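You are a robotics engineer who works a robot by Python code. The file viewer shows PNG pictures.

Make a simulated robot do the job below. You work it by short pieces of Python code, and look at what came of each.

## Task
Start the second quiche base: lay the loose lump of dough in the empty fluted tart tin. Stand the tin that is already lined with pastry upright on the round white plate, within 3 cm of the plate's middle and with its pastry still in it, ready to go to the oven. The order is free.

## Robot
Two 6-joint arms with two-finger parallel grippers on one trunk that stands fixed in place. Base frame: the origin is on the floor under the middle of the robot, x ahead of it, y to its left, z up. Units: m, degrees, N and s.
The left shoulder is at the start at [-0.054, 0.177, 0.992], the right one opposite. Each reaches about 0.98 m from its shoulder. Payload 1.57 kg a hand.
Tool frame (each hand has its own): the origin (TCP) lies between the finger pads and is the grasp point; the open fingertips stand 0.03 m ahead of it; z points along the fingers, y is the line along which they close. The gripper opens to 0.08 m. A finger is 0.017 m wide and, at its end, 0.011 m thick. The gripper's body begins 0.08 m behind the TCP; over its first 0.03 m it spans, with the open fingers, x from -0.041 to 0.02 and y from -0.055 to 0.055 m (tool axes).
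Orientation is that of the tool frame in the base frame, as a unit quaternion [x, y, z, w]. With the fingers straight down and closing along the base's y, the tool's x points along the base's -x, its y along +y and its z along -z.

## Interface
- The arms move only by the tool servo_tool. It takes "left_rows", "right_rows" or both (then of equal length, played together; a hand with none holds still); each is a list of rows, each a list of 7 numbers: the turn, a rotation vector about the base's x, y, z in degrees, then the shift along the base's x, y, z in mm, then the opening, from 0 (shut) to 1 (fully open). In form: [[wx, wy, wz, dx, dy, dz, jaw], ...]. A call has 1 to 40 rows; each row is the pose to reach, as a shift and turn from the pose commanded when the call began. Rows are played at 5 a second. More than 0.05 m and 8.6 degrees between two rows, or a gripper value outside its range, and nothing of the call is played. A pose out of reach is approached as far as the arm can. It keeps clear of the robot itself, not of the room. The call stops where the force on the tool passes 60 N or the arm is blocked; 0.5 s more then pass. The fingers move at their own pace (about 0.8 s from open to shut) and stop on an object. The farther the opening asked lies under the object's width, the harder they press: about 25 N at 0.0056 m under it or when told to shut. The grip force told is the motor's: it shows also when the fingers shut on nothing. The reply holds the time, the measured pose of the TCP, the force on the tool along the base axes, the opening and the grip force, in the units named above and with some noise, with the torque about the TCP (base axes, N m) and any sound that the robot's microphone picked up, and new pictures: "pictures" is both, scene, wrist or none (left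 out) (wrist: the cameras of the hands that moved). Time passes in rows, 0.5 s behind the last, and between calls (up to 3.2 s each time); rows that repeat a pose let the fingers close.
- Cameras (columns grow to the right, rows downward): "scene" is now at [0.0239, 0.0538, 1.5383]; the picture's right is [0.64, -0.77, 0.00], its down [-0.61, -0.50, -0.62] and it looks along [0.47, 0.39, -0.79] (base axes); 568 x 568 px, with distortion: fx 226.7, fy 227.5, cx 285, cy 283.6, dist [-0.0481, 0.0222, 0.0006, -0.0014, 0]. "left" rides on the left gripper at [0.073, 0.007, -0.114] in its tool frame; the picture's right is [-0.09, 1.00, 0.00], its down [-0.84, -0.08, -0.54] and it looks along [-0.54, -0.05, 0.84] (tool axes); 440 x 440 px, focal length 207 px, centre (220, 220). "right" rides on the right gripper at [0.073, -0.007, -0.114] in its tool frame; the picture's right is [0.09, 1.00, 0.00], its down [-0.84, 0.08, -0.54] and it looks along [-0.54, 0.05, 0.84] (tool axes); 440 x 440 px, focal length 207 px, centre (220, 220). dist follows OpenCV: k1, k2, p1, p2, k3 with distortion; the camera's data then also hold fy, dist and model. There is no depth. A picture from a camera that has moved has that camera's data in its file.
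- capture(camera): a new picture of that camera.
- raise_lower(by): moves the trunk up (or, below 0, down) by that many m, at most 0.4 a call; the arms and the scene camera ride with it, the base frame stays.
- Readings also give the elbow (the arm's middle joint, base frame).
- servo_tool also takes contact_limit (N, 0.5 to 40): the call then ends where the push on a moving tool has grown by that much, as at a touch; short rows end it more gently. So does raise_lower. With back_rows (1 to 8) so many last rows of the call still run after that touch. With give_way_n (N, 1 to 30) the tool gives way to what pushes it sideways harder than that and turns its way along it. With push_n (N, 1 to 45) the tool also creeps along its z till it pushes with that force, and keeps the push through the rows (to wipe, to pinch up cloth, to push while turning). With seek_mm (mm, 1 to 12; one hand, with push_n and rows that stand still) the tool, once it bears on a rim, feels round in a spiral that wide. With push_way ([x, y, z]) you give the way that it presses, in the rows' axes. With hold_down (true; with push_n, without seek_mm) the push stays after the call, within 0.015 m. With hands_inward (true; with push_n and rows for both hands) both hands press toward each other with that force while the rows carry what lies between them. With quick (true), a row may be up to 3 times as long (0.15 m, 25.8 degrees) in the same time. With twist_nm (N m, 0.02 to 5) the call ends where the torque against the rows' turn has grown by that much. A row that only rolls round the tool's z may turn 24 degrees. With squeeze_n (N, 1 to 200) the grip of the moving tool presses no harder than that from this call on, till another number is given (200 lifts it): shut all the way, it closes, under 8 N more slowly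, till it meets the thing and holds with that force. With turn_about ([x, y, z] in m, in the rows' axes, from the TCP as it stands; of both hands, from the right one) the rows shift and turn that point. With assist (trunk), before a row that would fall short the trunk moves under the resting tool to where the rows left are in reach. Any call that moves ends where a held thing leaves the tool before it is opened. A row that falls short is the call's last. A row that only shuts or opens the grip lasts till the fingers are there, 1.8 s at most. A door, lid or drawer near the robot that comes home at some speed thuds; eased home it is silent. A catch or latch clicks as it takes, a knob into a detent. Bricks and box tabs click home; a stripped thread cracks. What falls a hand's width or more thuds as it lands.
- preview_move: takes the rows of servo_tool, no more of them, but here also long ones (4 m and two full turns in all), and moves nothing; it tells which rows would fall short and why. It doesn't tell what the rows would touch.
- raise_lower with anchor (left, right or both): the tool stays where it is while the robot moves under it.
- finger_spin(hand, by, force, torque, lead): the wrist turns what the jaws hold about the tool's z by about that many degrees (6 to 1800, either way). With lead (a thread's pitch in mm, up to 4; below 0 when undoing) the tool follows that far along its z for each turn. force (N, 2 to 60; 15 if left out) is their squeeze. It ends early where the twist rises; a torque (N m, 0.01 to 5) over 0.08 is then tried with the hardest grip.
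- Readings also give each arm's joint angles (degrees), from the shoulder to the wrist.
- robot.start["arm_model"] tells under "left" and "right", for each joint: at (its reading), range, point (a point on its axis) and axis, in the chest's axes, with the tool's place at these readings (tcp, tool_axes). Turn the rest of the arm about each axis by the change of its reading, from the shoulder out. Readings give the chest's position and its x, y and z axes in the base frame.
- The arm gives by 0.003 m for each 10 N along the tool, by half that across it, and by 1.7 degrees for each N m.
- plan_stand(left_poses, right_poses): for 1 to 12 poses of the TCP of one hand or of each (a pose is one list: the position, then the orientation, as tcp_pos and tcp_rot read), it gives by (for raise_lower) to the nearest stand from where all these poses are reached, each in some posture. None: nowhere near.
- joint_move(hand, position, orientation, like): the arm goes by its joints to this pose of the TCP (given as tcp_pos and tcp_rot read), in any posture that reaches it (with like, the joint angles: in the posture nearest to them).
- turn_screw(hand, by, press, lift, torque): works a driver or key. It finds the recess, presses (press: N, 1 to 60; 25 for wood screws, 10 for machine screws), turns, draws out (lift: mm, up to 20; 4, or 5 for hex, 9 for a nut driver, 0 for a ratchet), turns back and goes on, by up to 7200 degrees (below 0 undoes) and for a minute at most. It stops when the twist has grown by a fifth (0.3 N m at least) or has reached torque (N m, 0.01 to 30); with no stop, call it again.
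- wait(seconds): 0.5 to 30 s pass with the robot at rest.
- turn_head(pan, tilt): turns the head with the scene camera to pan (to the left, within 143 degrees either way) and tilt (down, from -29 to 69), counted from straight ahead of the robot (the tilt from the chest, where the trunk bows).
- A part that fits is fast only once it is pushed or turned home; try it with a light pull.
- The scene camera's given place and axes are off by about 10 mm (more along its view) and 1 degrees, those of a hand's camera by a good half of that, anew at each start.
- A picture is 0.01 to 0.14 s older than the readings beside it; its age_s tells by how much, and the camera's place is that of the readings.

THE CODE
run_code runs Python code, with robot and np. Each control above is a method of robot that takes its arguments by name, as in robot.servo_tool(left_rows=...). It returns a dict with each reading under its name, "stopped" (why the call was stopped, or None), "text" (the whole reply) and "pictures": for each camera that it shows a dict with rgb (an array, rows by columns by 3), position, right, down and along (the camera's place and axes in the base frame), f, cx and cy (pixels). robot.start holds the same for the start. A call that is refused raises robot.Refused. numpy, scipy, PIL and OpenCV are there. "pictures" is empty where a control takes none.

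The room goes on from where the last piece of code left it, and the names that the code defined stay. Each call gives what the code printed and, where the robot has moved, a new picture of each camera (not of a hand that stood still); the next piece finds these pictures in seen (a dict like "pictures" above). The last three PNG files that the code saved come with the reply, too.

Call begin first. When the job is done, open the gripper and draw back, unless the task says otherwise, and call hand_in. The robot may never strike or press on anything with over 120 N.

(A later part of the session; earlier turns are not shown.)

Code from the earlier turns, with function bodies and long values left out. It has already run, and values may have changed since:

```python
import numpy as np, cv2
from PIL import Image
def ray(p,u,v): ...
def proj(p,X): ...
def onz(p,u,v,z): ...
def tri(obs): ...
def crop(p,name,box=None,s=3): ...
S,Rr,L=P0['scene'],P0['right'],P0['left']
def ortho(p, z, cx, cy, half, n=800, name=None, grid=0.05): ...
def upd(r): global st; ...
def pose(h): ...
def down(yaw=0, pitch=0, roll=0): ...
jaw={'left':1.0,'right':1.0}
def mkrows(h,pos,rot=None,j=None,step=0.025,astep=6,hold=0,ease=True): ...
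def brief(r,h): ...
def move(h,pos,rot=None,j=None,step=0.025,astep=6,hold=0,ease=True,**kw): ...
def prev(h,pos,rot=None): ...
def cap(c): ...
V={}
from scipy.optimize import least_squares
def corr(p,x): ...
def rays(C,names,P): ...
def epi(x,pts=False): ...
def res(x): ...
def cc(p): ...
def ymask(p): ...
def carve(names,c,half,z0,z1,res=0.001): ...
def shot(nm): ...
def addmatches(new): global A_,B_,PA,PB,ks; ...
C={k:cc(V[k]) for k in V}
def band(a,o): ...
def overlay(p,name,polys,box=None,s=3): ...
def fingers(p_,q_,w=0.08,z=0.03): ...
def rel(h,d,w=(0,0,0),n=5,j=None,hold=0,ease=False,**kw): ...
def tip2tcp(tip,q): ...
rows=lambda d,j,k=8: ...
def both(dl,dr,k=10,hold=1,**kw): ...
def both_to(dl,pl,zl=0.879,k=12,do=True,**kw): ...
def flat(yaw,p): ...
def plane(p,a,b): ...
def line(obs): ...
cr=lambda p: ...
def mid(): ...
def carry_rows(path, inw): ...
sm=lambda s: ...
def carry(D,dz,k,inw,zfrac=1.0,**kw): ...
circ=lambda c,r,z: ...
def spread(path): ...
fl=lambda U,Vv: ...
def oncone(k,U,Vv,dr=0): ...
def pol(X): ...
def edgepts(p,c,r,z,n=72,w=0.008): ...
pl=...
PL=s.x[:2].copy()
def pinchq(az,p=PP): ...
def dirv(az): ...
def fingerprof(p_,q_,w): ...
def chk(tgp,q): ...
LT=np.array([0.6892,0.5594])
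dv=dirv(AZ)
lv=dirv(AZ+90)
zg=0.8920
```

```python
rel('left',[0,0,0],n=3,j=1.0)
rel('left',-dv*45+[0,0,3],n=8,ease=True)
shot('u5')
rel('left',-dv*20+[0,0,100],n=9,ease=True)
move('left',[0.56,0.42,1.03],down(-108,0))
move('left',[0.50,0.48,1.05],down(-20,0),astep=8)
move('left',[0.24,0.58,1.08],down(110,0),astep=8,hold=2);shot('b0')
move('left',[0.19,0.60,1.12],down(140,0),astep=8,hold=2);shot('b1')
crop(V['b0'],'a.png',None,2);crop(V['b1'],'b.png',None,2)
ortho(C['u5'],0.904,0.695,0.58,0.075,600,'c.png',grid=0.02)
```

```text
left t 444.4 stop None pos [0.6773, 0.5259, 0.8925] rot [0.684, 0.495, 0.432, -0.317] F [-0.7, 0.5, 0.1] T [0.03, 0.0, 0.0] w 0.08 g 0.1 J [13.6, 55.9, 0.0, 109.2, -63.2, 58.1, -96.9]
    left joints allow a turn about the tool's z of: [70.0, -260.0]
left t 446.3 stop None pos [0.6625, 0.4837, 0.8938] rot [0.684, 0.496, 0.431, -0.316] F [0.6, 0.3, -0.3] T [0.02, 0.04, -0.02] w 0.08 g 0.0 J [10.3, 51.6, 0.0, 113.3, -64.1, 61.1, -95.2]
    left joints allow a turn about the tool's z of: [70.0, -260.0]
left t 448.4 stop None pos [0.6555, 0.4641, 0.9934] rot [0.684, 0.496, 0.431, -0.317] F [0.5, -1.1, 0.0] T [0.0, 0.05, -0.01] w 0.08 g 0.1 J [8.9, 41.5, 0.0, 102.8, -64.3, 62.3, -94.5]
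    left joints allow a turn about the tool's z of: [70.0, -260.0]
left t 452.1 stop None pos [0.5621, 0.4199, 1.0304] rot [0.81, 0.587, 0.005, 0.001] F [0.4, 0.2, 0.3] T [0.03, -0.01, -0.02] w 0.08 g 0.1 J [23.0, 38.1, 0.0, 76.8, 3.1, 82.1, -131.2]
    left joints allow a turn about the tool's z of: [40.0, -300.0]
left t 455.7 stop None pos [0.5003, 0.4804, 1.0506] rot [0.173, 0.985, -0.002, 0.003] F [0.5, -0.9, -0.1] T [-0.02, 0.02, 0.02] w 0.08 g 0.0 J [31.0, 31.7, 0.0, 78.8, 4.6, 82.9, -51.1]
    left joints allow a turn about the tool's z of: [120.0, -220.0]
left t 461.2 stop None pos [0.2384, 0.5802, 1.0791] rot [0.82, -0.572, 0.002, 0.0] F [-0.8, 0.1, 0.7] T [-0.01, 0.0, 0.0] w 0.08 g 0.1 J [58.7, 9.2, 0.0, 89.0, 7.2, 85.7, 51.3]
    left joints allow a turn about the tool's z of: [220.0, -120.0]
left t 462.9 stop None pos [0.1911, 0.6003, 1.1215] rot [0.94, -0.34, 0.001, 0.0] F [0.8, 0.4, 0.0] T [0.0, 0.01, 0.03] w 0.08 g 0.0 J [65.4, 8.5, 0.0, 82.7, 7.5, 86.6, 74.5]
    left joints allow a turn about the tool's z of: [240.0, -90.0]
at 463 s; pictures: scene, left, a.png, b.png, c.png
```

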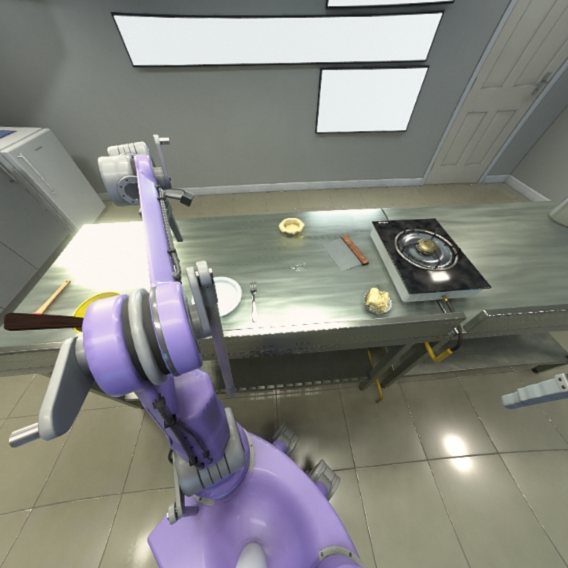

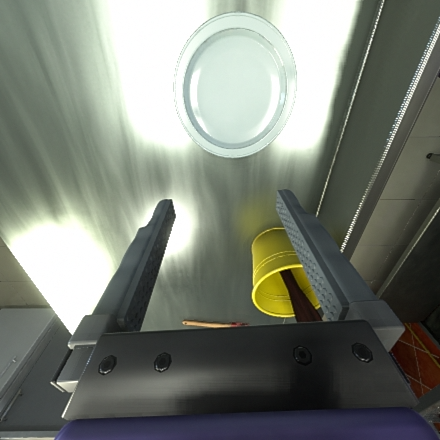

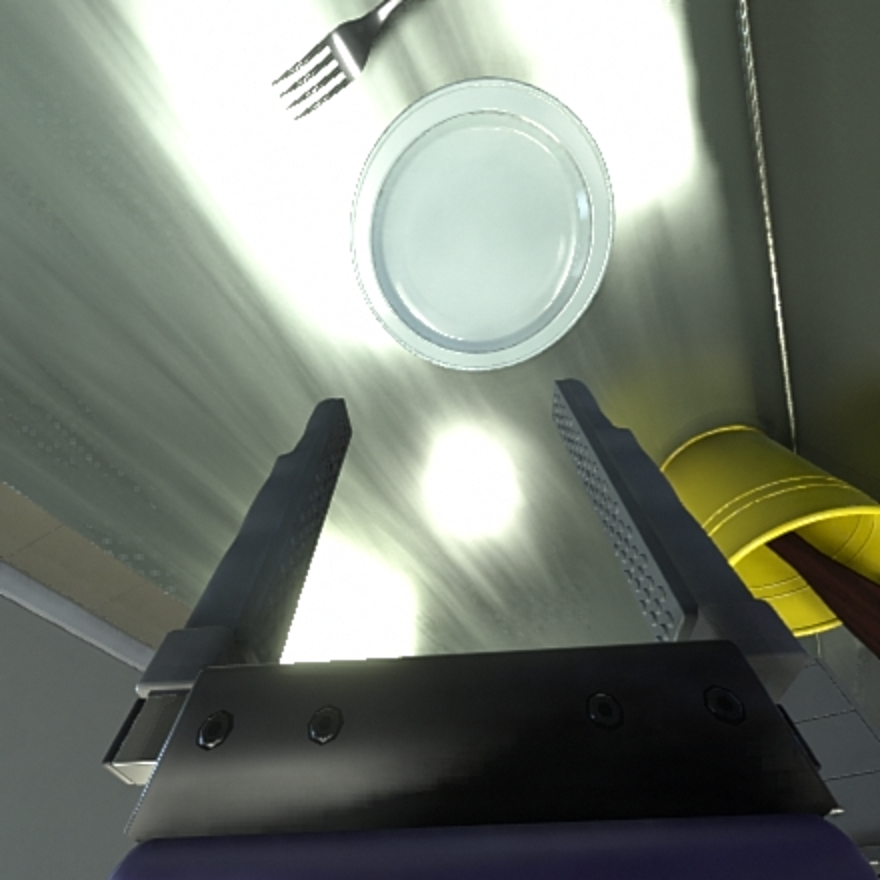

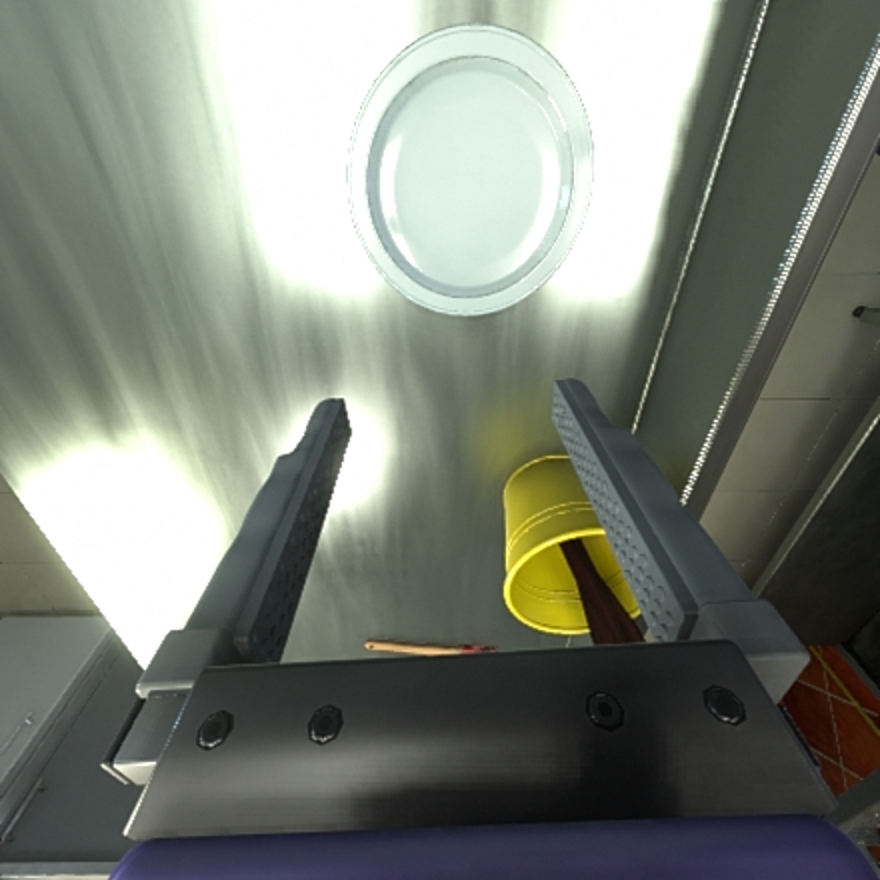

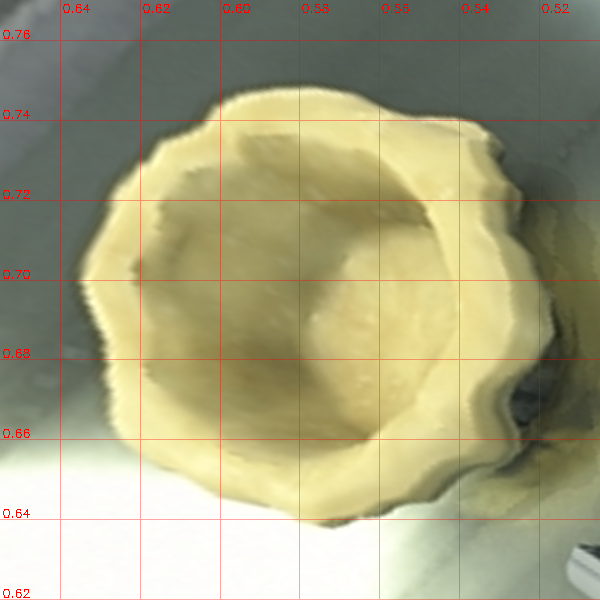

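```python
h2=lambda U,W:((U+.5)/2-.5,(W+.5)/2-.5)
rim={'b1':[(503,595),(520,560),(560,533),(600,528),(520,620),(570,635)],'b0':[(730,562),(770,535),(820,515),(870,506),(800,635),(840,625)]}
def f(x): return [np.linalg.norm(onz(C[k],*h2(U,W),x[3])[:2]-x[:2])-x[2] for k in rim for U,W in rim[k]]+[0.3*(np.linalg.norm(onz(S,u,v,x[3])[:2]-x[:2])-x[2]) for u,v in ((124,297),(103,293),(75,312))]
s=least_squares(f,[-0.05,0.72,0.07,1.0]);print('tub rim',s.x,np.round(s.fun,3));TUB=s.x
print('dist from plate',np.linalg.norm(TUB[:2]-PL),'az',np.degrees(np.arctan2(*(TUB[:2]-PL)[::-1])))
print('base',[onz(C['b1'],*h2(*a),0.872).round(3) for a in ((503,492),(530,462),(565,456))])
pl['b0']=[(351,235),(613,215),(490,77),(478,370)];pl['b1']=[(347,180),(594,172),(478,24),(468,315)]
def f(x): return [np.linalg.norm(onz(C[k],*h2(U,W),x[3])[:2]-x[:2])-x[2] for k in pl for U,W in pl[k]]
s=least_squares(f,[0.23,0.54,0.09,0.89],loss='soft_l1',f_scale=0.001);print('plate',s.x)
def cradle(c,az,p,top,zt,r=0.036):
    q=flat(az,p) if top else down(az,p)
    return np.array([*c,zt])-dirv(az)*r-q.apply([0,0,0.03]),q
for az,p,top in ((-45,45,1),(-50,45,1),(-55,45,1),(-55,42,1),(-60,42,1),(-45,50,1),(-40,50,1),(-55,45,0)):
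    tp,q=cradle(PL,az,p,top,0.885);print('L',az,p,top,robot.preview_move(left_rows=mkrows('left',tp,q))['text'][:150])
for az,p,top in ((135,45,0),(125,45,0),(120,45,0),(125,50,1),(130,50,1),(120,50,1)):
    tp,q=cradle(PL,az,p,top,0.885);print('R',az,p,top,robot.plan_stand(right_poses=[[*tp,*q.as_quat()]])['text'],robot.preview_move(right_rows=mkrows('right',tp,q))['text'][:170])
```

```text
tub rim [-0.0668207   0.67683167  0.0730826   0.99915903] [ 0.002 -0.001  0.003  0.     0.001  0.004 -0.001 -0.002 -0.001  0.001
 -0.002 -0.001  0.002 -0.004 -0.007]
dist from plate 0.32101096710717697 az 154.94107967015654
base [array([-0.024,  0.717,  0.872]), array([-0.012,  0.668,  0.872]), array([-0.033,  0.636,  0.872])]
plate [0.2234283  0.54116101 0.08765808 0.89209819]
L -45 45 1 every row is in reach
L -50 45 1 every row is in reach
L -55 45 1 every row is in reach
L -55 42 1 every row is in reach
L -60 42 1 every row is in reach
L -45 50 1 every row is in reach
L -40 50 1 every row is in reach
L -55 45 0 left hand would fall short: row 22, 23, 24, 25, 26, 27, 28, 29, 30, 31, 32, 33, 34, 35, 36, 37, 38, 39, 40 (row 22: joint 5 at its end (1 is at the sh
R 135 45 0 by: 0.0 every row is in reach
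R 125 45 0 by: 0.0 every row is in reach
R 120 45 0 by: 0.0 every row is in reach
R 125 50 1 by: 0.0 every row is in reach
R 130 50 1 by: 0.0 every row is in reach
R 120 50 1 by: 0.0 every row is in reach
at 463 s; pictures: scene
```

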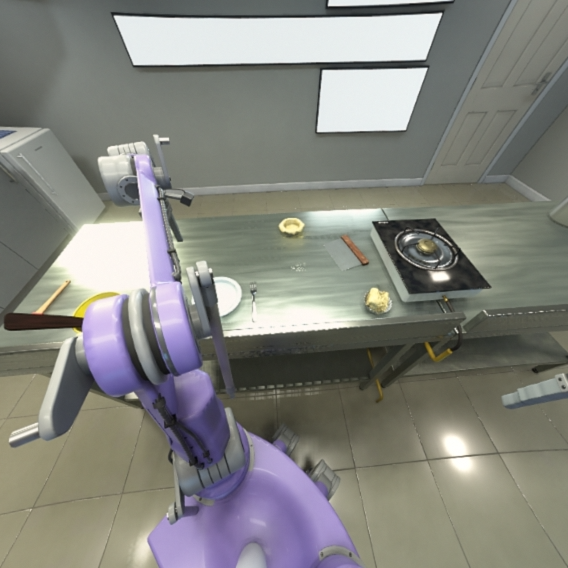

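```python
LT=np.array([0.696,0.5805])
ortho(C['h0'],0.873,0.50,0.42,0.10,600,'b.png',grid=0.02)
move('left',[0.35,0.56,1.08],down(70,0),astep=8,j=0.0,squeeze_n=10)
move('left',[0.58,0.54,1.02],down(20,27),astep=8,step=0.03)
qh=down(20,26);uh=qh.apply([0,0,1])
Hk=np.array([*LT,0.888])-dirv(20)*0.013-uh*0.03
prev('left',Hk-uh*0.05,qh);prev('left',Hk,qh)
move('left',Hk-uh*0.05,qh,hold=2);shot('v0')
overlay(C['v0'],'a.png',[(circ(LT,0.039,0.906),(255,0,0)),(circ(LT,0.0364,0.871),(0,0,255))],(140,110,320,270),5)
```

```text
left t 466.2 stop None pos [0.3493, 0.557, 1.0798] rot [-0.572, 0.82, 0.003, 0.0] F [0.1, 0.0, -0.3] T [-0.04, -0.01, -0.01] w 0.0163 g 0.2 J [46.9, 18.0, 0.0, 83.8, 5.7, 84.3, 22.6]
    left joints allow a turn about the tool's z of: [190.0, -150.0]
left t 469.4 stop None pos [0.5801, 0.5427, 1.0189] rot [-0.17, 0.957, 0.039, 0.231] F [1.1, 0.7, -0.8] T [0.01, 0.0, 0.0] w 0.0 g 19.6 J [33.5, 32.7, 0.0, 88.7, 12.2, 57.0, -16.4]
    left joints allow a turn about the tool's z of: [150.0, -190.0]
every row is in reach
every row is in reach
left t 471.0 stop None pos [0.6515, 0.5645, 0.9601] rot [-0.17, 0.959, 0.039, 0.221] F [0.5, 0.1, -0.6] T [-0.04, 0.0, -0.02] w 0.0 g 19.5 J [31.2, 51.8, 0.0, 82.9, 10.3, 57.8, -13.5]
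    left joints allow a turn about the tool's z of: [150.0, -180.0]
at 471 s; pictures: scene, left, b.png, a.png
```

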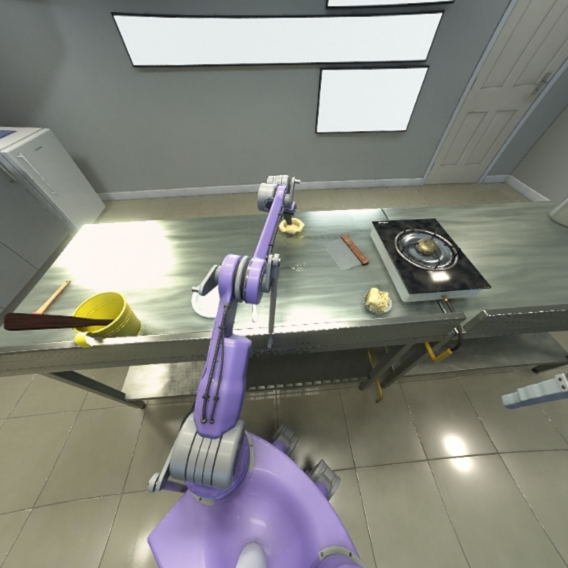

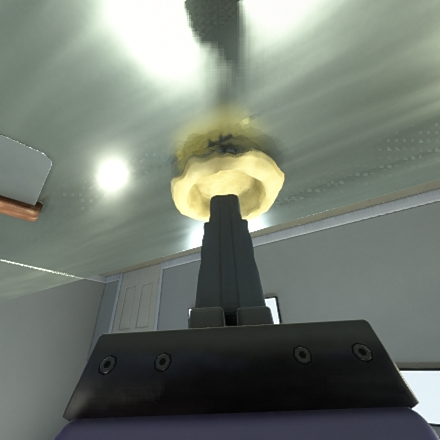

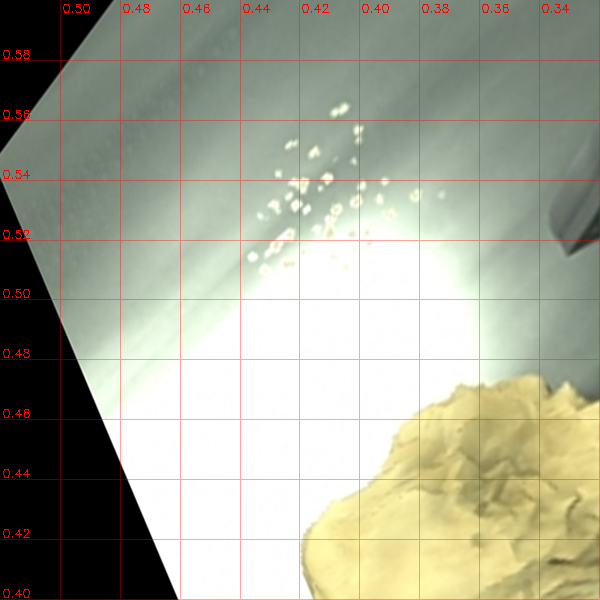

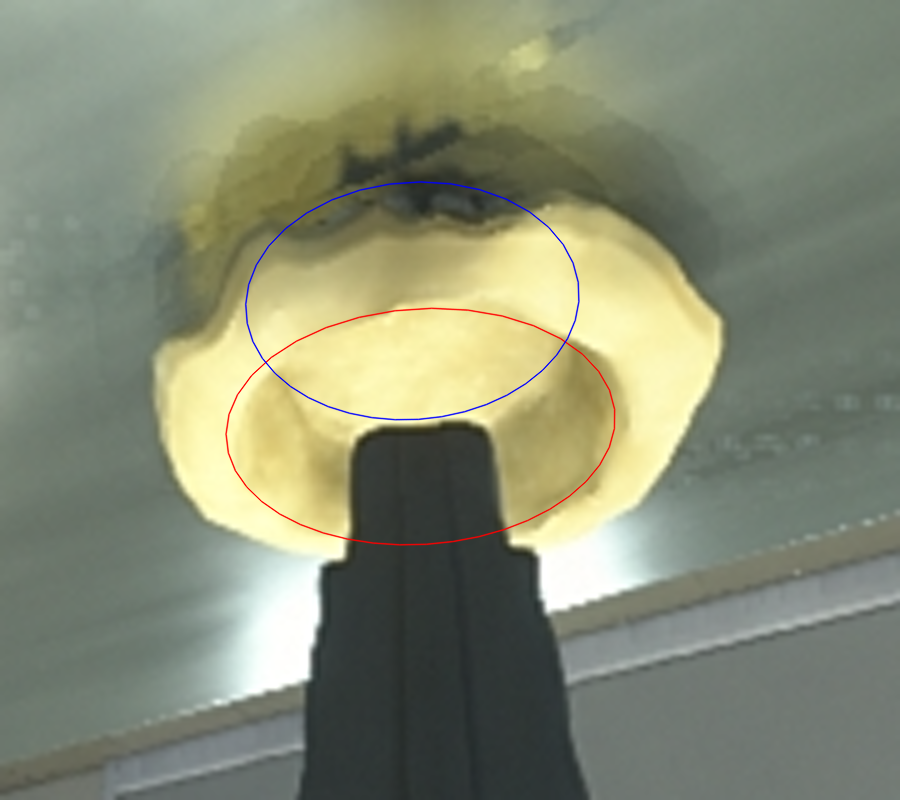

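```python
LT=np.array([0.6953,0.5825])
Hk=np.array([*LT,0.8885])-dirv(20)*0.013-uh*0.03
move('left',Hk,None,step=0.005,ease=False,contact_limit=3,hold=1);shot('v1')
dg=np.array([0.45,0.495,0])-np.array([*LT,0]);dg/=np.linalg.norm(dg)
rel('left',dg*30,n=14,hold=1);shot('v2')
Image.fromarray(np.hstack([overlay(C[k],None,[],(140,120,320,280),4) for k in ('v1','v2')])).save('a.png')
```

```text
left t 473.4 stop None pos [0.6688, 0.5712, 0.9151] rot [-0.168, 0.96, 0.038, 0.221] F [-0.1, 1.0, 0.1] T [0.0, 0.03, 0.0] w 0.0 g 19.9 J [30.8, 59.1, 0.0, 84.0, 10.0, 57.7, -13.0]
    left joints allow a turn about the tool's z of: [160.0, -180.0]
left t 476.5 stop None pos [0.6396, 0.5614, 0.916] rot [-0.17, 0.96, 0.039, 0.22] F [0.0, -0.7, 0.3] T [-0.01, 0.01, 0.03] w 0.0 g 19.5 J [31.3, 50.0, 0.0, 92.8, 10.3, 57.7, -13.6]
    left joints allow a turn about the tool's z of: [150.0, -180.0]
at 477 s; pictures: scene, left, a.png
```

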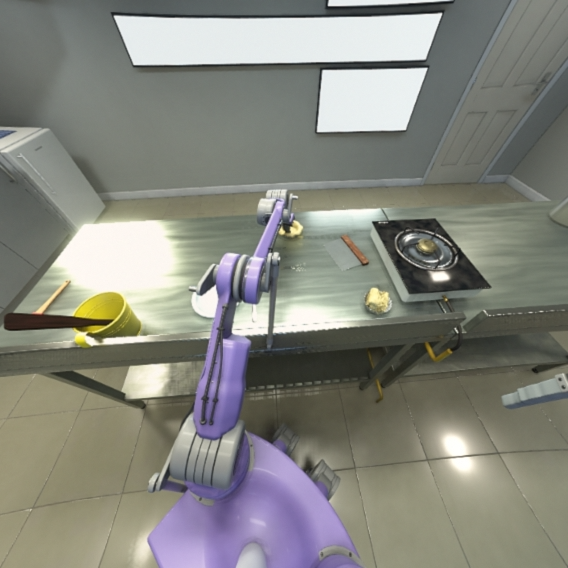

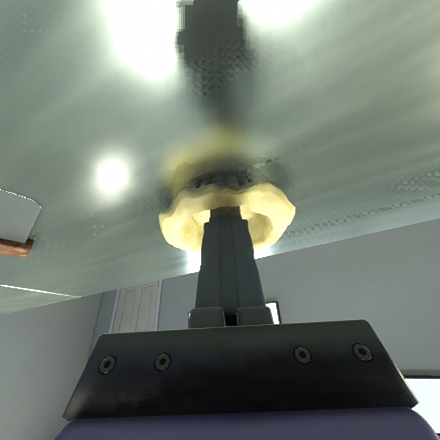

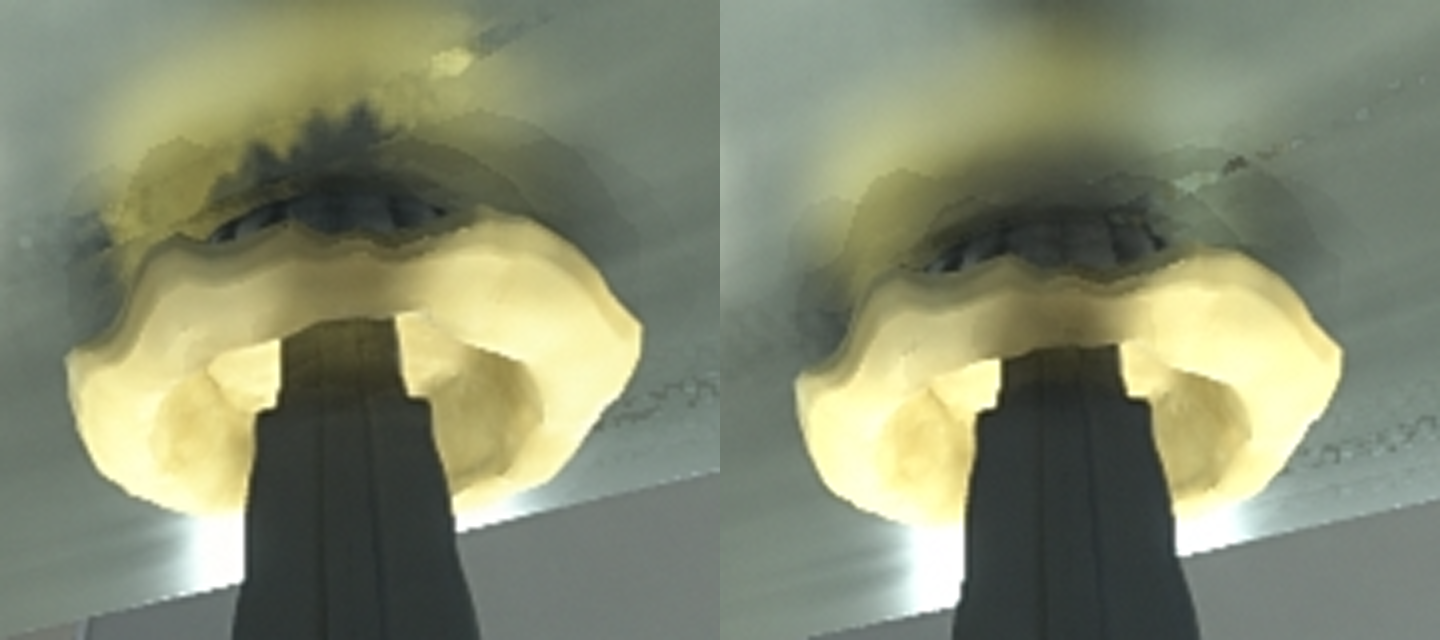

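```python
p_,q_=pose('left')
move('left',p_+dg*0.10+[0,0,0.0005],down(20,21),step=0.005,contact_limit=None if False else 8);shot('v3')
p_,q_=pose('left')
move('left',np.array([*(p_+dg*0.141)[:2],0.9165]),None,step=0.006,contact_limit=8);shot('v4')
Image.fromarray(np.hstack([overlay(C[k],None,[],(140,120,320,280),4) for k in ('v3','v4')])).save('a.png')
```

```text
left t 482.9 stop None pos [0.5468, 0.5282, 0.9167] rot [-0.166, 0.969, 0.031, 0.18] F [0.2, -1.0, -0.4] T [0.0, 0.02, 0.0] w 0.0 g 19.6 J [32.9, 34.2, 0.0, 104.9, 10.0, 62.7, -15.4]
    left joints allow a turn about the tool's z of: [150.0, -180.0]
left t 490.6 stop None pos [0.4152, 0.4826, 0.9162] rot [-0.166, 0.969, 0.031, 0.18] F [0.6, -0.2, 0.3] T [-0.01, 0.0, -0.02] w 0.0 g 19.3 J [36.9, 14.4, 0.0, 118.0, 12.0, 63.5, -19.7]
    left joints allow a turn about the tool's z of: [150.0, -190.0]
at 491 s; pictures: scene, left, a.png
```

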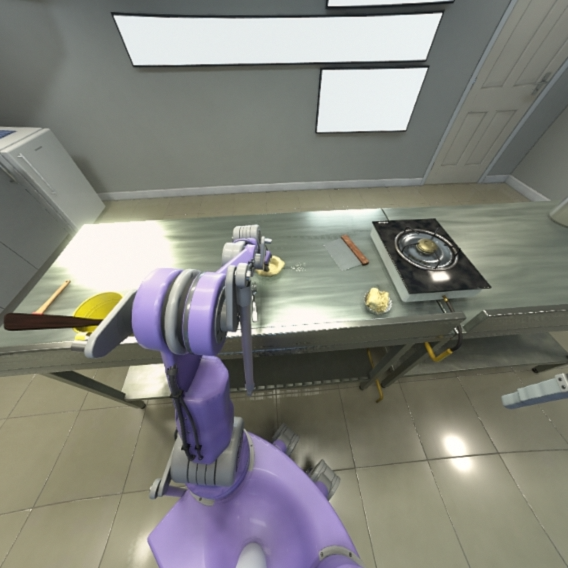

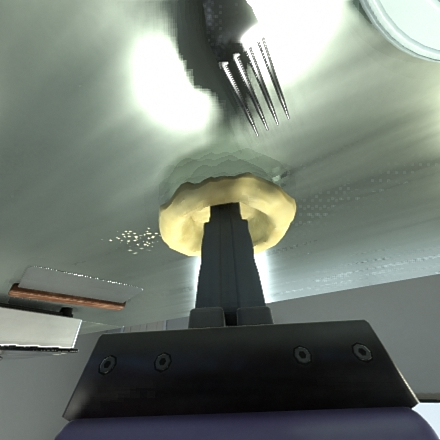

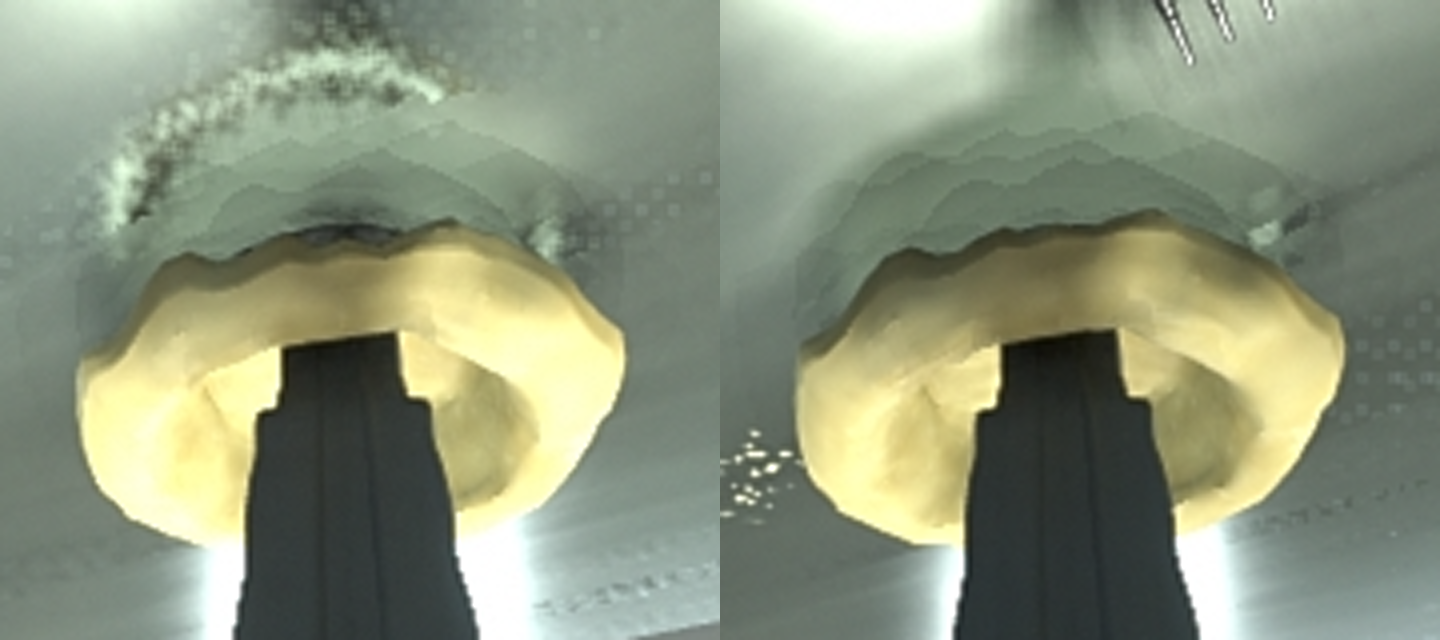

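```python
rel('left',-dg*12,n=5,ease=True)
rel('left',-dg*3+[0,0,45],n=7,ease=True)
move('left',[0.47,0.515,1.0],down(45,5),j=1.0,hold=3);shot('v5')
move('left',[0.43,0.43,0.95],down(72,25),hold=1)
move('left',[0.418,0.40,0.935],down(72,42),hold=1,step=0.015)
move('left',[0.418,0.40,0.915],down(72,42),hold=2,step=0.01);shot('v6')
LT=np.array([0.4487,0.4945])
ortho(C['v5'],0.904,LT[0],LT[1],0.075,600,'a.png',grid=0.02)
im=overlay(C['v6'],None,[(circ(LT,0.0364,0.871),(0,0,255)),(circ(LT,0.0454,0.899),(255,0,0))],(150,150,310,260),6);Image.fromarray(im[::-1,::-1]).save('b.png')
```

```text
left t 491.8 stop None pos [0.4244, 0.4869, 0.9169] rot [-0.166, 0.969, 0.031, 0.18] F [0.7, 0.0, -0.2] T [0.02, -0.01, 0.0] w 0.0 g 20.4 J [36.6, 15.9, 0.0, 117.2, 11.8, 63.5, -19.4]
    left joints allow a turn about the tool's z of: [150.0, -190.0]
left t 493.5 stop None pos [0.4293, 0.4872, 0.9614] rot [-0.166, 0.969, 0.031, 0.18] F [0.1, 0.4, -0.4] T [-0.01, -0.02, 0.01] w 0.0 g 19.7 J [36.8, 12.7, 0.0, 109.3, 11.9, 63.5, -19.6]
    left joints allow a turn about the tool's z of: [150.0, -190.0]
left t 495.8 stop None pos [0.4684, 0.5138, 0.999] rot [-0.386, 0.921, 0.017, 0.041] F [0.5, 0.1, 0.0] T [0.03, 0.03, 0.03] w 0.08 g 0.1 J [34.4, 26.8, 0.0, 91.9, 3.8, 78.1, 10.9]
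    left joints allow a turn about the tool's z of: [180.0, -160.0]
left t 498.0 stop None pos [0.4296, 0.4289, 0.9505] rot [-0.573, 0.791, 0.126, 0.173] F [0.8, 0.3, 0.3] T [0.01, 0.01, -0.02] w 0.08 g 0.1 J [21.1, 10.9, 0.0, 111.5, -17.5, 67.4, 55.9]
    left joints allow a turn about the tool's z of: [220.0, -110.0]
left t 499.4 stop None pos [0.4168, 0.4018, 0.9342] rot [-0.547, 0.757, 0.211, 0.289] F [-0.7, 0.1, -0.6] T [-0.01, -0.01, -0.02] w 0.08 g 0.1 J [11.8, 8.6, 0.0, 123.4, -38.3, 64.3, 72.0]
    left joints allow a turn about the tool's z of: [240.0, -100.0]
left t 500.5 stop None pos [0.4196, 0.3986, 0.9153] rot [-0.55, 0.753, 0.212, 0.293] F [0.3, -0.2, 0.1] T [0.01, 0.03, -0.05] w 0.08 g 0.1 J [11.2, 11.3, 0.0, 127.1, -39.0, 64.7, 73.3]
    left joints allow a turn about the tool's z of: [240.0, -100.0]
at 501 s; pictures: scene, left, a.png, b.png
```

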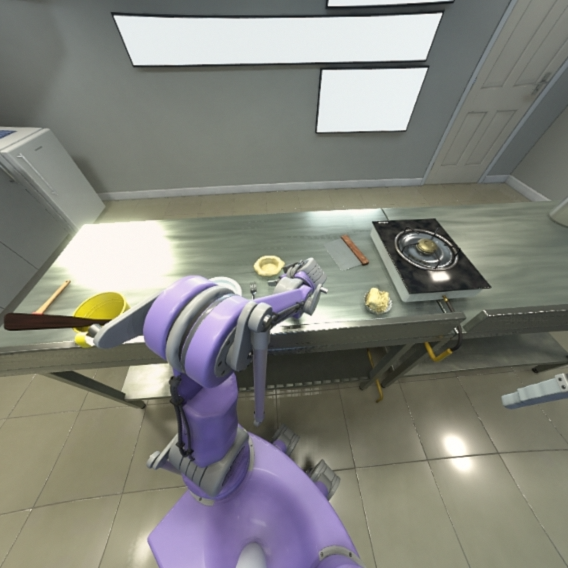

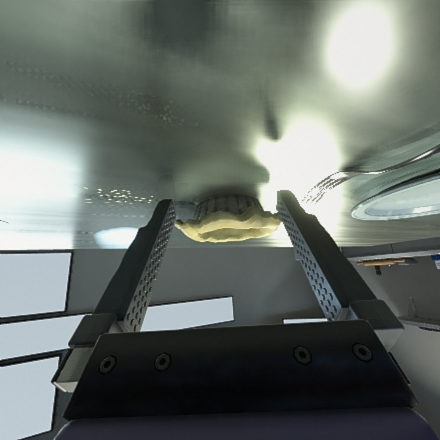

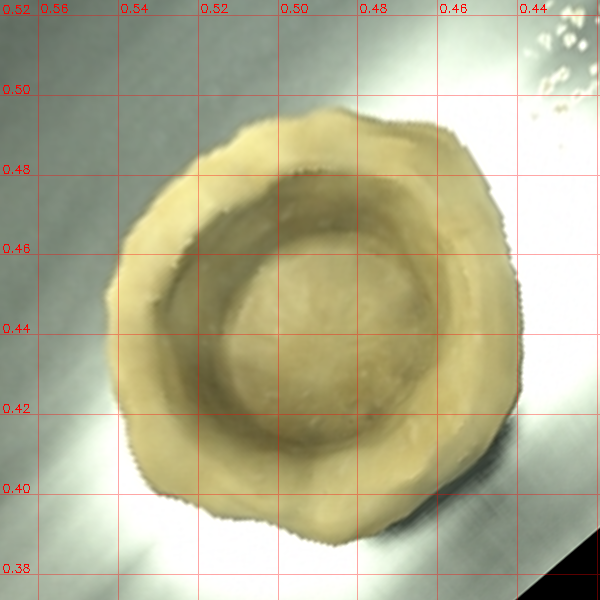

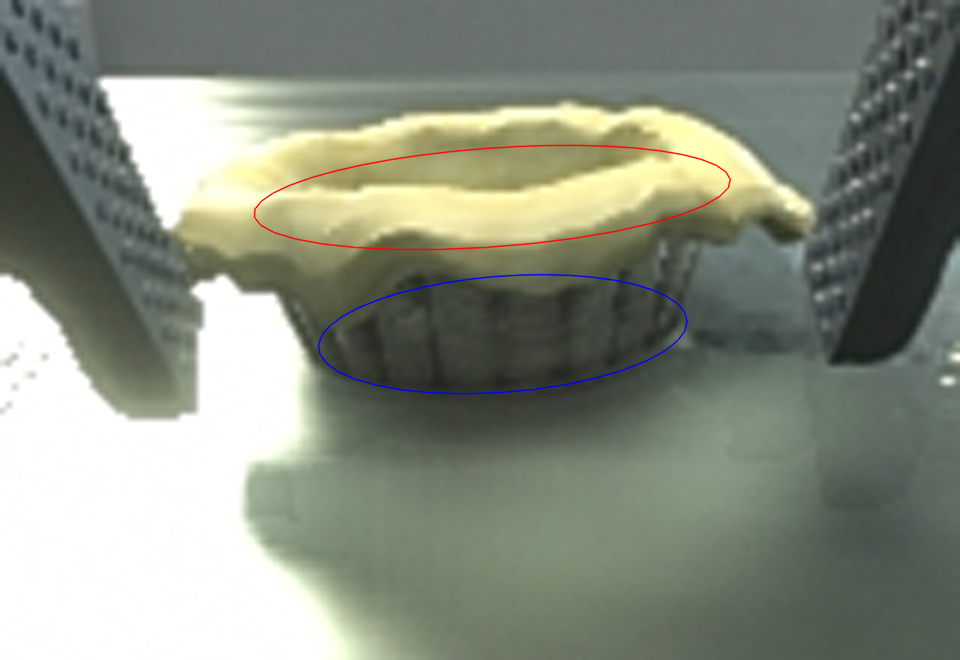

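```python
LT=np.array([0.4455,0.4935])
move('left',[0.42,0.42,1.02],down(72,20))
move('left',[0.42,0.56,1.04],down(110,0),j=0.5)
def cradle2(c,az,p,top,zlow,s):
    # zlow: height of the fingertip's lowest corner; s: distance of the tip's upper corner behind the centre
    q=flat(az,p) if top else down(az,p)
    pr=np.radians(p);up=dirv(az)*np.cos(pr)+np.array([0,0,np.sin(pr)])
    corner=np.array([*c,zlow+0.017*np.sin(pr)])-dirv(az)*s
    return corner-up*0.0085-q.apply([0,0,0.03]),q
for c,zl,rot in ((LT,0.872,0),(LT,0.905,0),((LT+PL)/2,0.905,12),(PL,0.905,23),(PL,0.877,23)):
    for s_ in (0.033,0.06):
        tp,q=cradle2(c,-70+rot,47,1,zl,s_);a=robot.preview_move(left_rows=mkrows('left',tp,q))['text'][:120]
        tp,q=cradle2(c,97+rot,49,0,zl,s_);b=robot.plan_stand(right_poses=[[*tp,*q.as_quat()]])['text']+robot.preview_move(right_rows=mkrows('right',tp,q))['text'][:120]
        print(np.round(c,3),zl,s_,'L',a,'| R',b)
```

```text
left t 502.4 stop None pos [0.4205, 0.4223, 1.0212] rot [-0.579, 0.797, 0.099, 0.141] F [0.5, -0.8, 0.6] T [-0.03, 0.0, 0.0] w 0.08 g 0.0 J [22.8, 5.7, 0.0, 98.0, -12.6, 69.8, 52.8]
    left joints allow a turn about the tool's z of: [220.0, -120.0]
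left t 504.8 stop None pos [0.4193, 0.5597, 1.0389] rot [0.82, -0.573, -0.003, 0.004] F [-0.2, 0.6, 0.3] T [-0.04, -0.04, 0.01] w 0.0398 g 0.1 J [41.5, 28.4, 0.0, 84.5, 5.2, 84.4, 68.4]
    left joints allow a turn about the tool's z of: [240.0, -100.0]
[0.446 0.494] 0.872 0.033 L every row is in reach | R by: 0.0every row is in reach
[0.446 0.494] 0.872 0.06 L every row is in reach | R by: 0.0every row is in reach
[0.446 0.494] 0.905 0.033 L every row is in reach | R by: 0.0every row is in reach
[0.446 0.494] 0.905 0.06 L every row is in reach | R by: 0.0every row is in reach
[0.335 0.517] 0.905 0.033 L every row is in reach | R by: 0.0every row is in reach
[0.335 0.517] 0.905 0.06 L every row is in reach | R by: 0.0every row is in reach
[0.224 0.541] 0.905 0.033 L every row is in reach | R by: 0.0every row is in reach
[0.224 0.541] 0.905 0.06 L every row is in reach | R by: 0.0every row is in reach
[0.224 0.541] 0.877 0.033 L every row is in reach | R by: 0.0every row is in reach
[0.224 0.541] 0.877 0.06 L every row is in reach | R by: 0.0every row is in reach
at 505 s; pictures: scene, left
```

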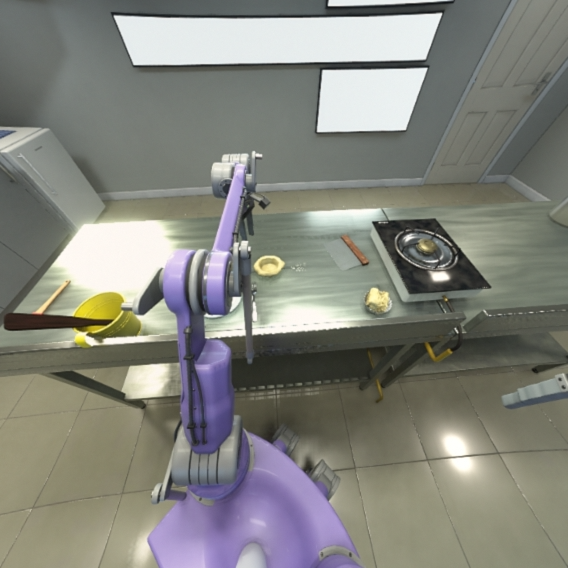

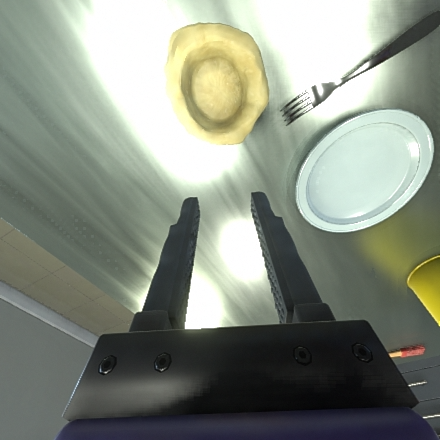

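```python
aL,pL,aR,pR=-70,47,97,49
shot('w0')
tp,q=cradle2(LT,aL,pL,1,0.95,0.066);move('left',tp,q)
move('right',[0.42,0.05,1.12],down(70,10),j=0.5,step=0.03)
move('right',[0.45,0.28,1.06],down(97,30),step=0.03)
tp,q=cradle2(LT,aR,pR,0,0.95,0.066);move('right',tp,q)
for h,a,p,top in (('left',aL,pL,1),('right',aR,pR,0)):
    tp,q=cradle2(LT,a,p,top,0.885,0.066);move(h,tp,q,step=0.015,hold=1)
    tp,q=cradle2(LT,a,p,top,0.866,0.066);move(h,tp,q,step=0.001,ease=False,contact_limit=3)
    print('  expected at touch',cradle2(LT,a,p,top,0.870,0.066)[0].round(4))
shot('w1');w1r=cap('right')
overlay(C['w1'],'a.png',[(circ(LT,0.039,0.904),(255,0,0)),(circ(LT,0.0364,0.871),(0,0,255))],(130,70,320,250),4)
im=overlay(w1r,None,[(circ(LT,0.0364,0.871),(0,0,255))],(140,150,310,270),6);Image.fromarray(im[::-1,::-1]).save('b.png')
ortho(C['w0'],0.902,LT[0],LT[1],0.075,600,'c.png',grid=0.02)
```

```text
left t 507.7 stop None pos [0.4138, 0.58, 0.9768] rot [0.751, -0.525, 0.329, 0.227] F [0.0, -0.2, -0.2] T [0.0, 0.0, -0.01] w 0.0398 g 0.0 J [55.0, 49.9, 0.0, 95.3, 46.9, 111.1, 60.9]
    left joints allow a turn about the tool's z of: [230.0, -110.0]
right t 511.1 stop None pos [0.4194, 0.0507, 1.1191] rot [-0.572, 0.816, 0.048, 0.07] F [0.2, -0.7, 0.0] T [-0.03, 0.02, 0.0] w 0.04 g 0.0 J [-25.2, 6.6, 0.0, 78.2, 3.5, 75.7, -46.0]
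    right joints allow a turn about the tool's z of: [210.0, -120.0]
right t 514.0 stop None pos [0.4496, 0.2783, 1.0604] rot [0.722, -0.642, -0.195, -0.17] F [0.5, -0.3, -0.7] T [-0.01, 0.0, -0.01] w 0.04 g 0.1 J [-36.0, 30.6, 0.0, 83.9, 23.0, 70.1, -67.0]
    right joints allow a turn about the tool's z of: [240.0, -100.0]
right t 516.1 stop None pos [0.4564, 0.4004, 0.9759] rot [0.683, -0.601, -0.31, -0.276] F [1.3, -0.6, -0.4] T [0.0, -0.02, -0.04] w 0.04 g 0.0 J [-39.2, 44.3, 0.0, 97.9, 41.2, 61.7, -72.7]
    right joints allow a turn about the tool's z of: [240.0, -100.0]
left t 517.8 stop None pos [0.4127, 0.5807, 0.9114] rot [0.751, -0.526, 0.329, 0.226] F [-1.0, -0.5, 0.4] T [0.01, -0.01, -0.03] w 0.0398 g 0.1 J [54.5, 53.4, 0.0, 104.3, 47.0, 110.8, 61.3]
    left joints allow a turn about the tool's z of: [230.0, -110.0]
left t 522.0 stop stopped in row 18 (left hand): the force on the tool changed by as much as was asked; the commanded pose now lies on the row's line, as far along as the tool got pos [0.4131, 0.5824, 0.8977] rot [0.75, -0.527, 0.327, 0.231] F [-0.6, 0.7, 0.2] T [0.01, 0.0, 0.03] w 0.0398 g 0.0 J [54.3, 55.3, 0.0, 105.3, 46.8, 111.3, 61.4]
    left joints allow a turn about the tool's z of: [230.0, -110.0]
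    stopped in row 18 (left hand): the force on the tool changed by as much as was asked; the commanded pose now lies on the row's line, as far along as the tool got
  expected at touch [0.4134 0.5816 0.8967]
right t 523.7 stop None pos [0.4551, 0.3997, 0.9133] rot [0.683, -0.601, -0.31, -0.276] F [-0.2, -0.6, 0.9] T [-0.03, -0.02, 0.01] w 0.04 g 0.0 J [-38.6, 48.4, 0.0, 106.3, 41.4, 62.0, -73.1]
    right joints allow a turn about the tool's z of: [240.0, -100.0]
right t 527.9 stop stopped in row 18 (right hand): the force on the tool changed by as much as was asked; the commanded pose now lies on the row's line, as far along as the tool got pos [0.4576, 0.4016, 0.8963] rot [0.682, -0.604, -0.309, -0.274] F [1.3, 0.3, 0.8] T [0.04, -0.02, -0.01] w 0.04 g 0.1 J [-38.5, 49.9, 0.0, 107.9, 41.3, 62.1, -72.8]
    right joints allow a turn about the tool's z of: [240.0, -100.0]
    stopped in row 18 (right hand): the force on the tool changed by as much as was asked; the commanded pose now lies on the row's line, as far along as the tool got
  expected at touch [0.457  0.4    0.8961]
at 528 s; pictures: scene, right, left, a.png, b.png, c.png
```

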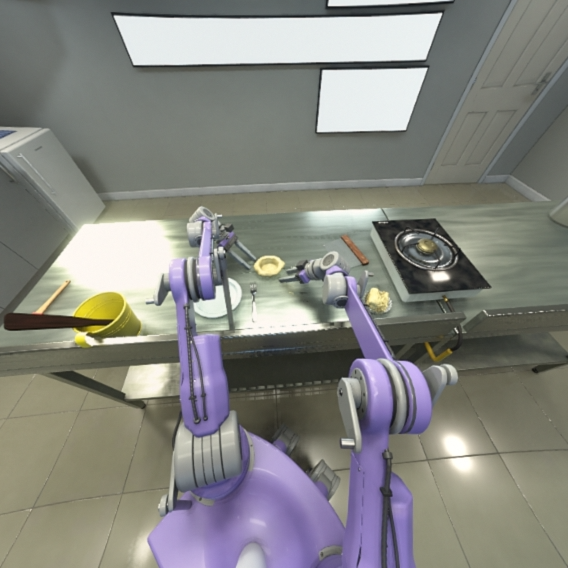

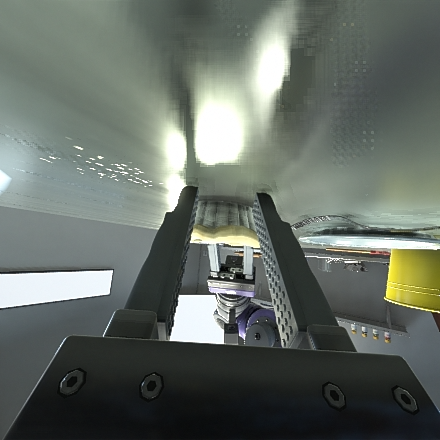

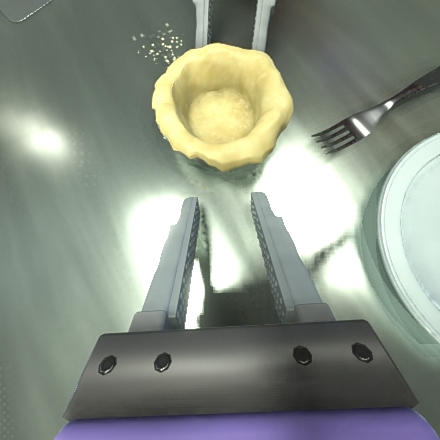

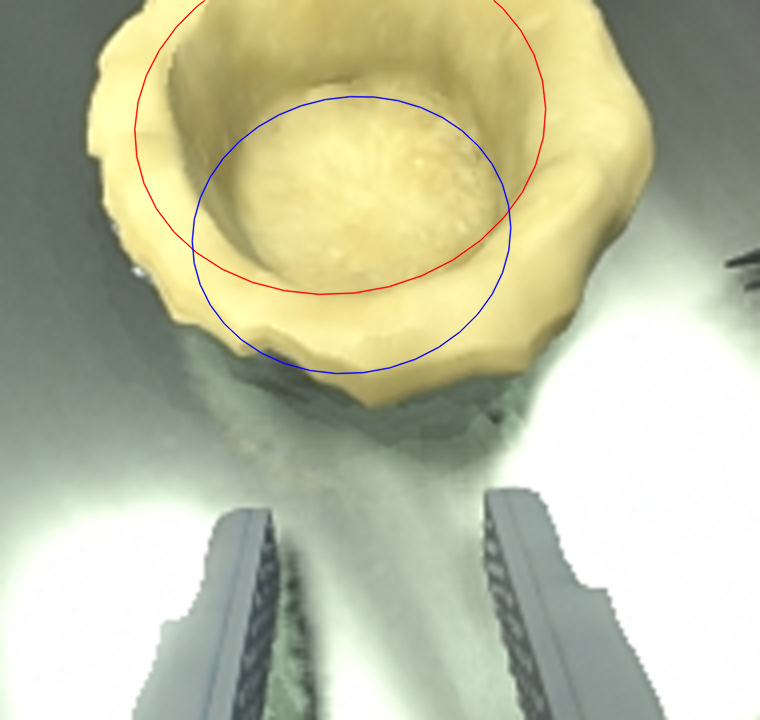

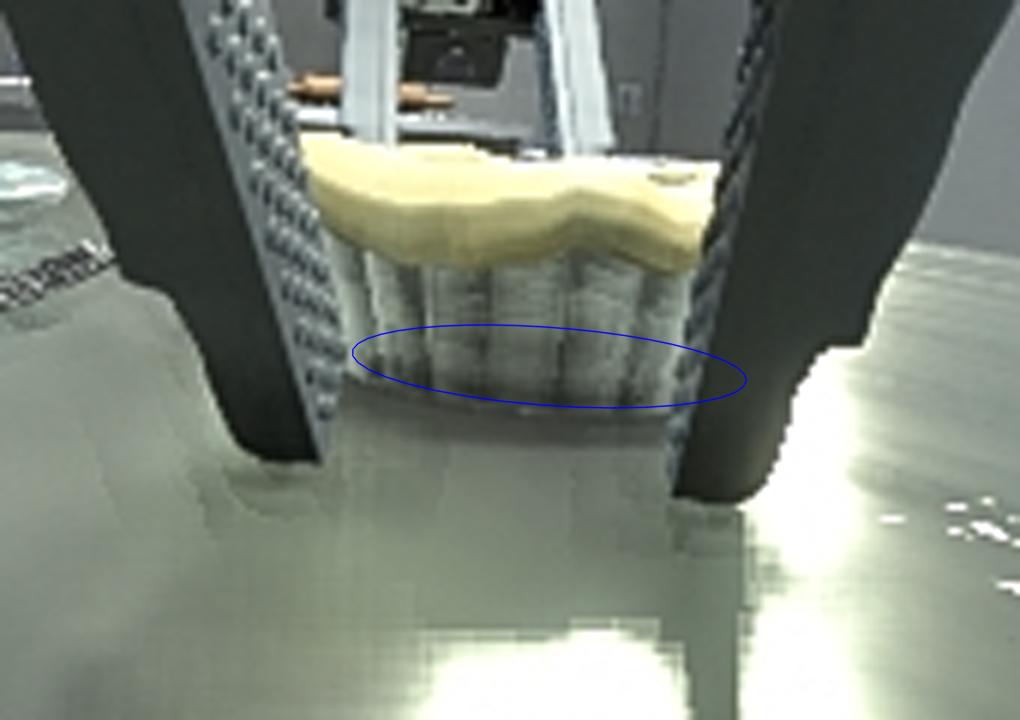

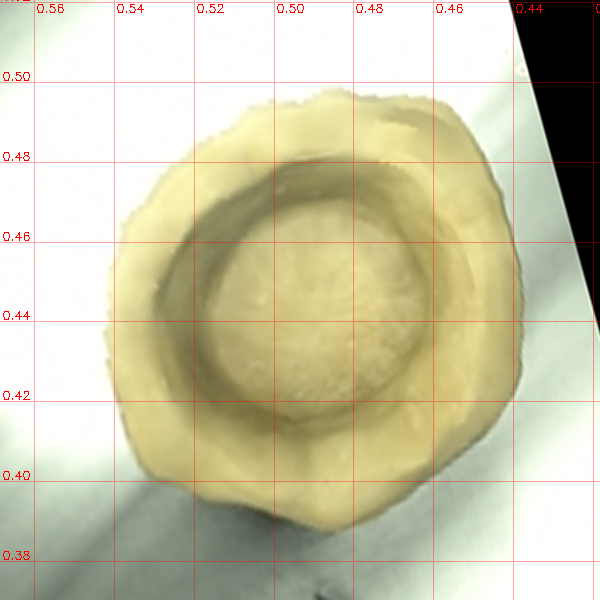

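```python
LT=np.array([0.4437,0.4912])
CMD={h:pose(h) for h in ('left','right')}
def two(targets,do=True,**kw):
    # targets: list of {hand:(pos,rot)}; rows are taken from the tracked commanded pose
    out={h+'_rows':[[float(v) for v in (*(T[h][1]*CMD[h][1].inv()).as_rotvec(degrees=True),*((T[h][0]-CMD[h][0])*1000),jaw[h])] for T in targets] for h in CMD}
    if not do: print(robot.preview_move(**out)['text']);return
    r=upd(robot.servo_tool(**out,**kw));brief(r,'left');brief(r,'right')
    if r['stopped'] is None:
        for h in CMD: CMD[h]=targets[-1][h]
    else: print('STOPPED: tracked pose is stale')
    return r
def PAIR(c,zl,s_,rot=0): return {'left':cradle2(c,aL+rot,pL,1,zl+0.0006,s_),'right':cradle2(c,aR+rot,pR,0,zl+0.0002,s_)}
def lin(a,b,k): return [a+(b-a)*i/k for i in range(1,k+1)]
two([PAIR(LT,0.8715,0.066)]*2+[PAIR(LT,0.8715,s_) for s_ in lin(0.066,0.039,12)]+[PAIR(LT,0.8715,0.039)])
def look2(nm):
    shot(nm);pr=cap('right');V[nm+'r']=pr
    a=overlay(C[nm],None,[],(130,80,320,260),4);b=overlay(pr,None,[],(135,120,325,300),4)[::-1,::-1]
    Image.fromarray(np.hstack([a,b])).save('a.png')
look2('w2')
```

```text
left t 531.0 stop None pos [0.4206, 0.5552, 0.8978] rot [0.752, -0.524, 0.328, 0.23] F [0.2, -0.2, -0.8] T [-0.01, -0.05, -0.01] w 0.0398 g 0.2 J [52.4, 51.3, 0.0, 108.5, 47.5, 109.6, 63.2]
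    left joints allow a turn about the tool's z of: [230.0, -110.0]
    right joints allow a turn about the tool's z of: [240.0, -100.0]
right t 531.0 stop None pos [0.4536, 0.4229, 0.8979] rot [0.68, -0.604, -0.313, -0.275] F [0.1, 0.0, -0.1] T [-0.01, -0.03, -0.01] w 0.04 g 0.0 J [-40.1, 51.9, 0.0, 106.2, 41.1, 61.1, -71.4]
    left joints allow a turn about the tool's z of: [230.0, -110.0]
    right joints allow a turn about the tool's z of: [240.0, -100.0]
at 531 s; pictures: scene, right, left, a.png
```

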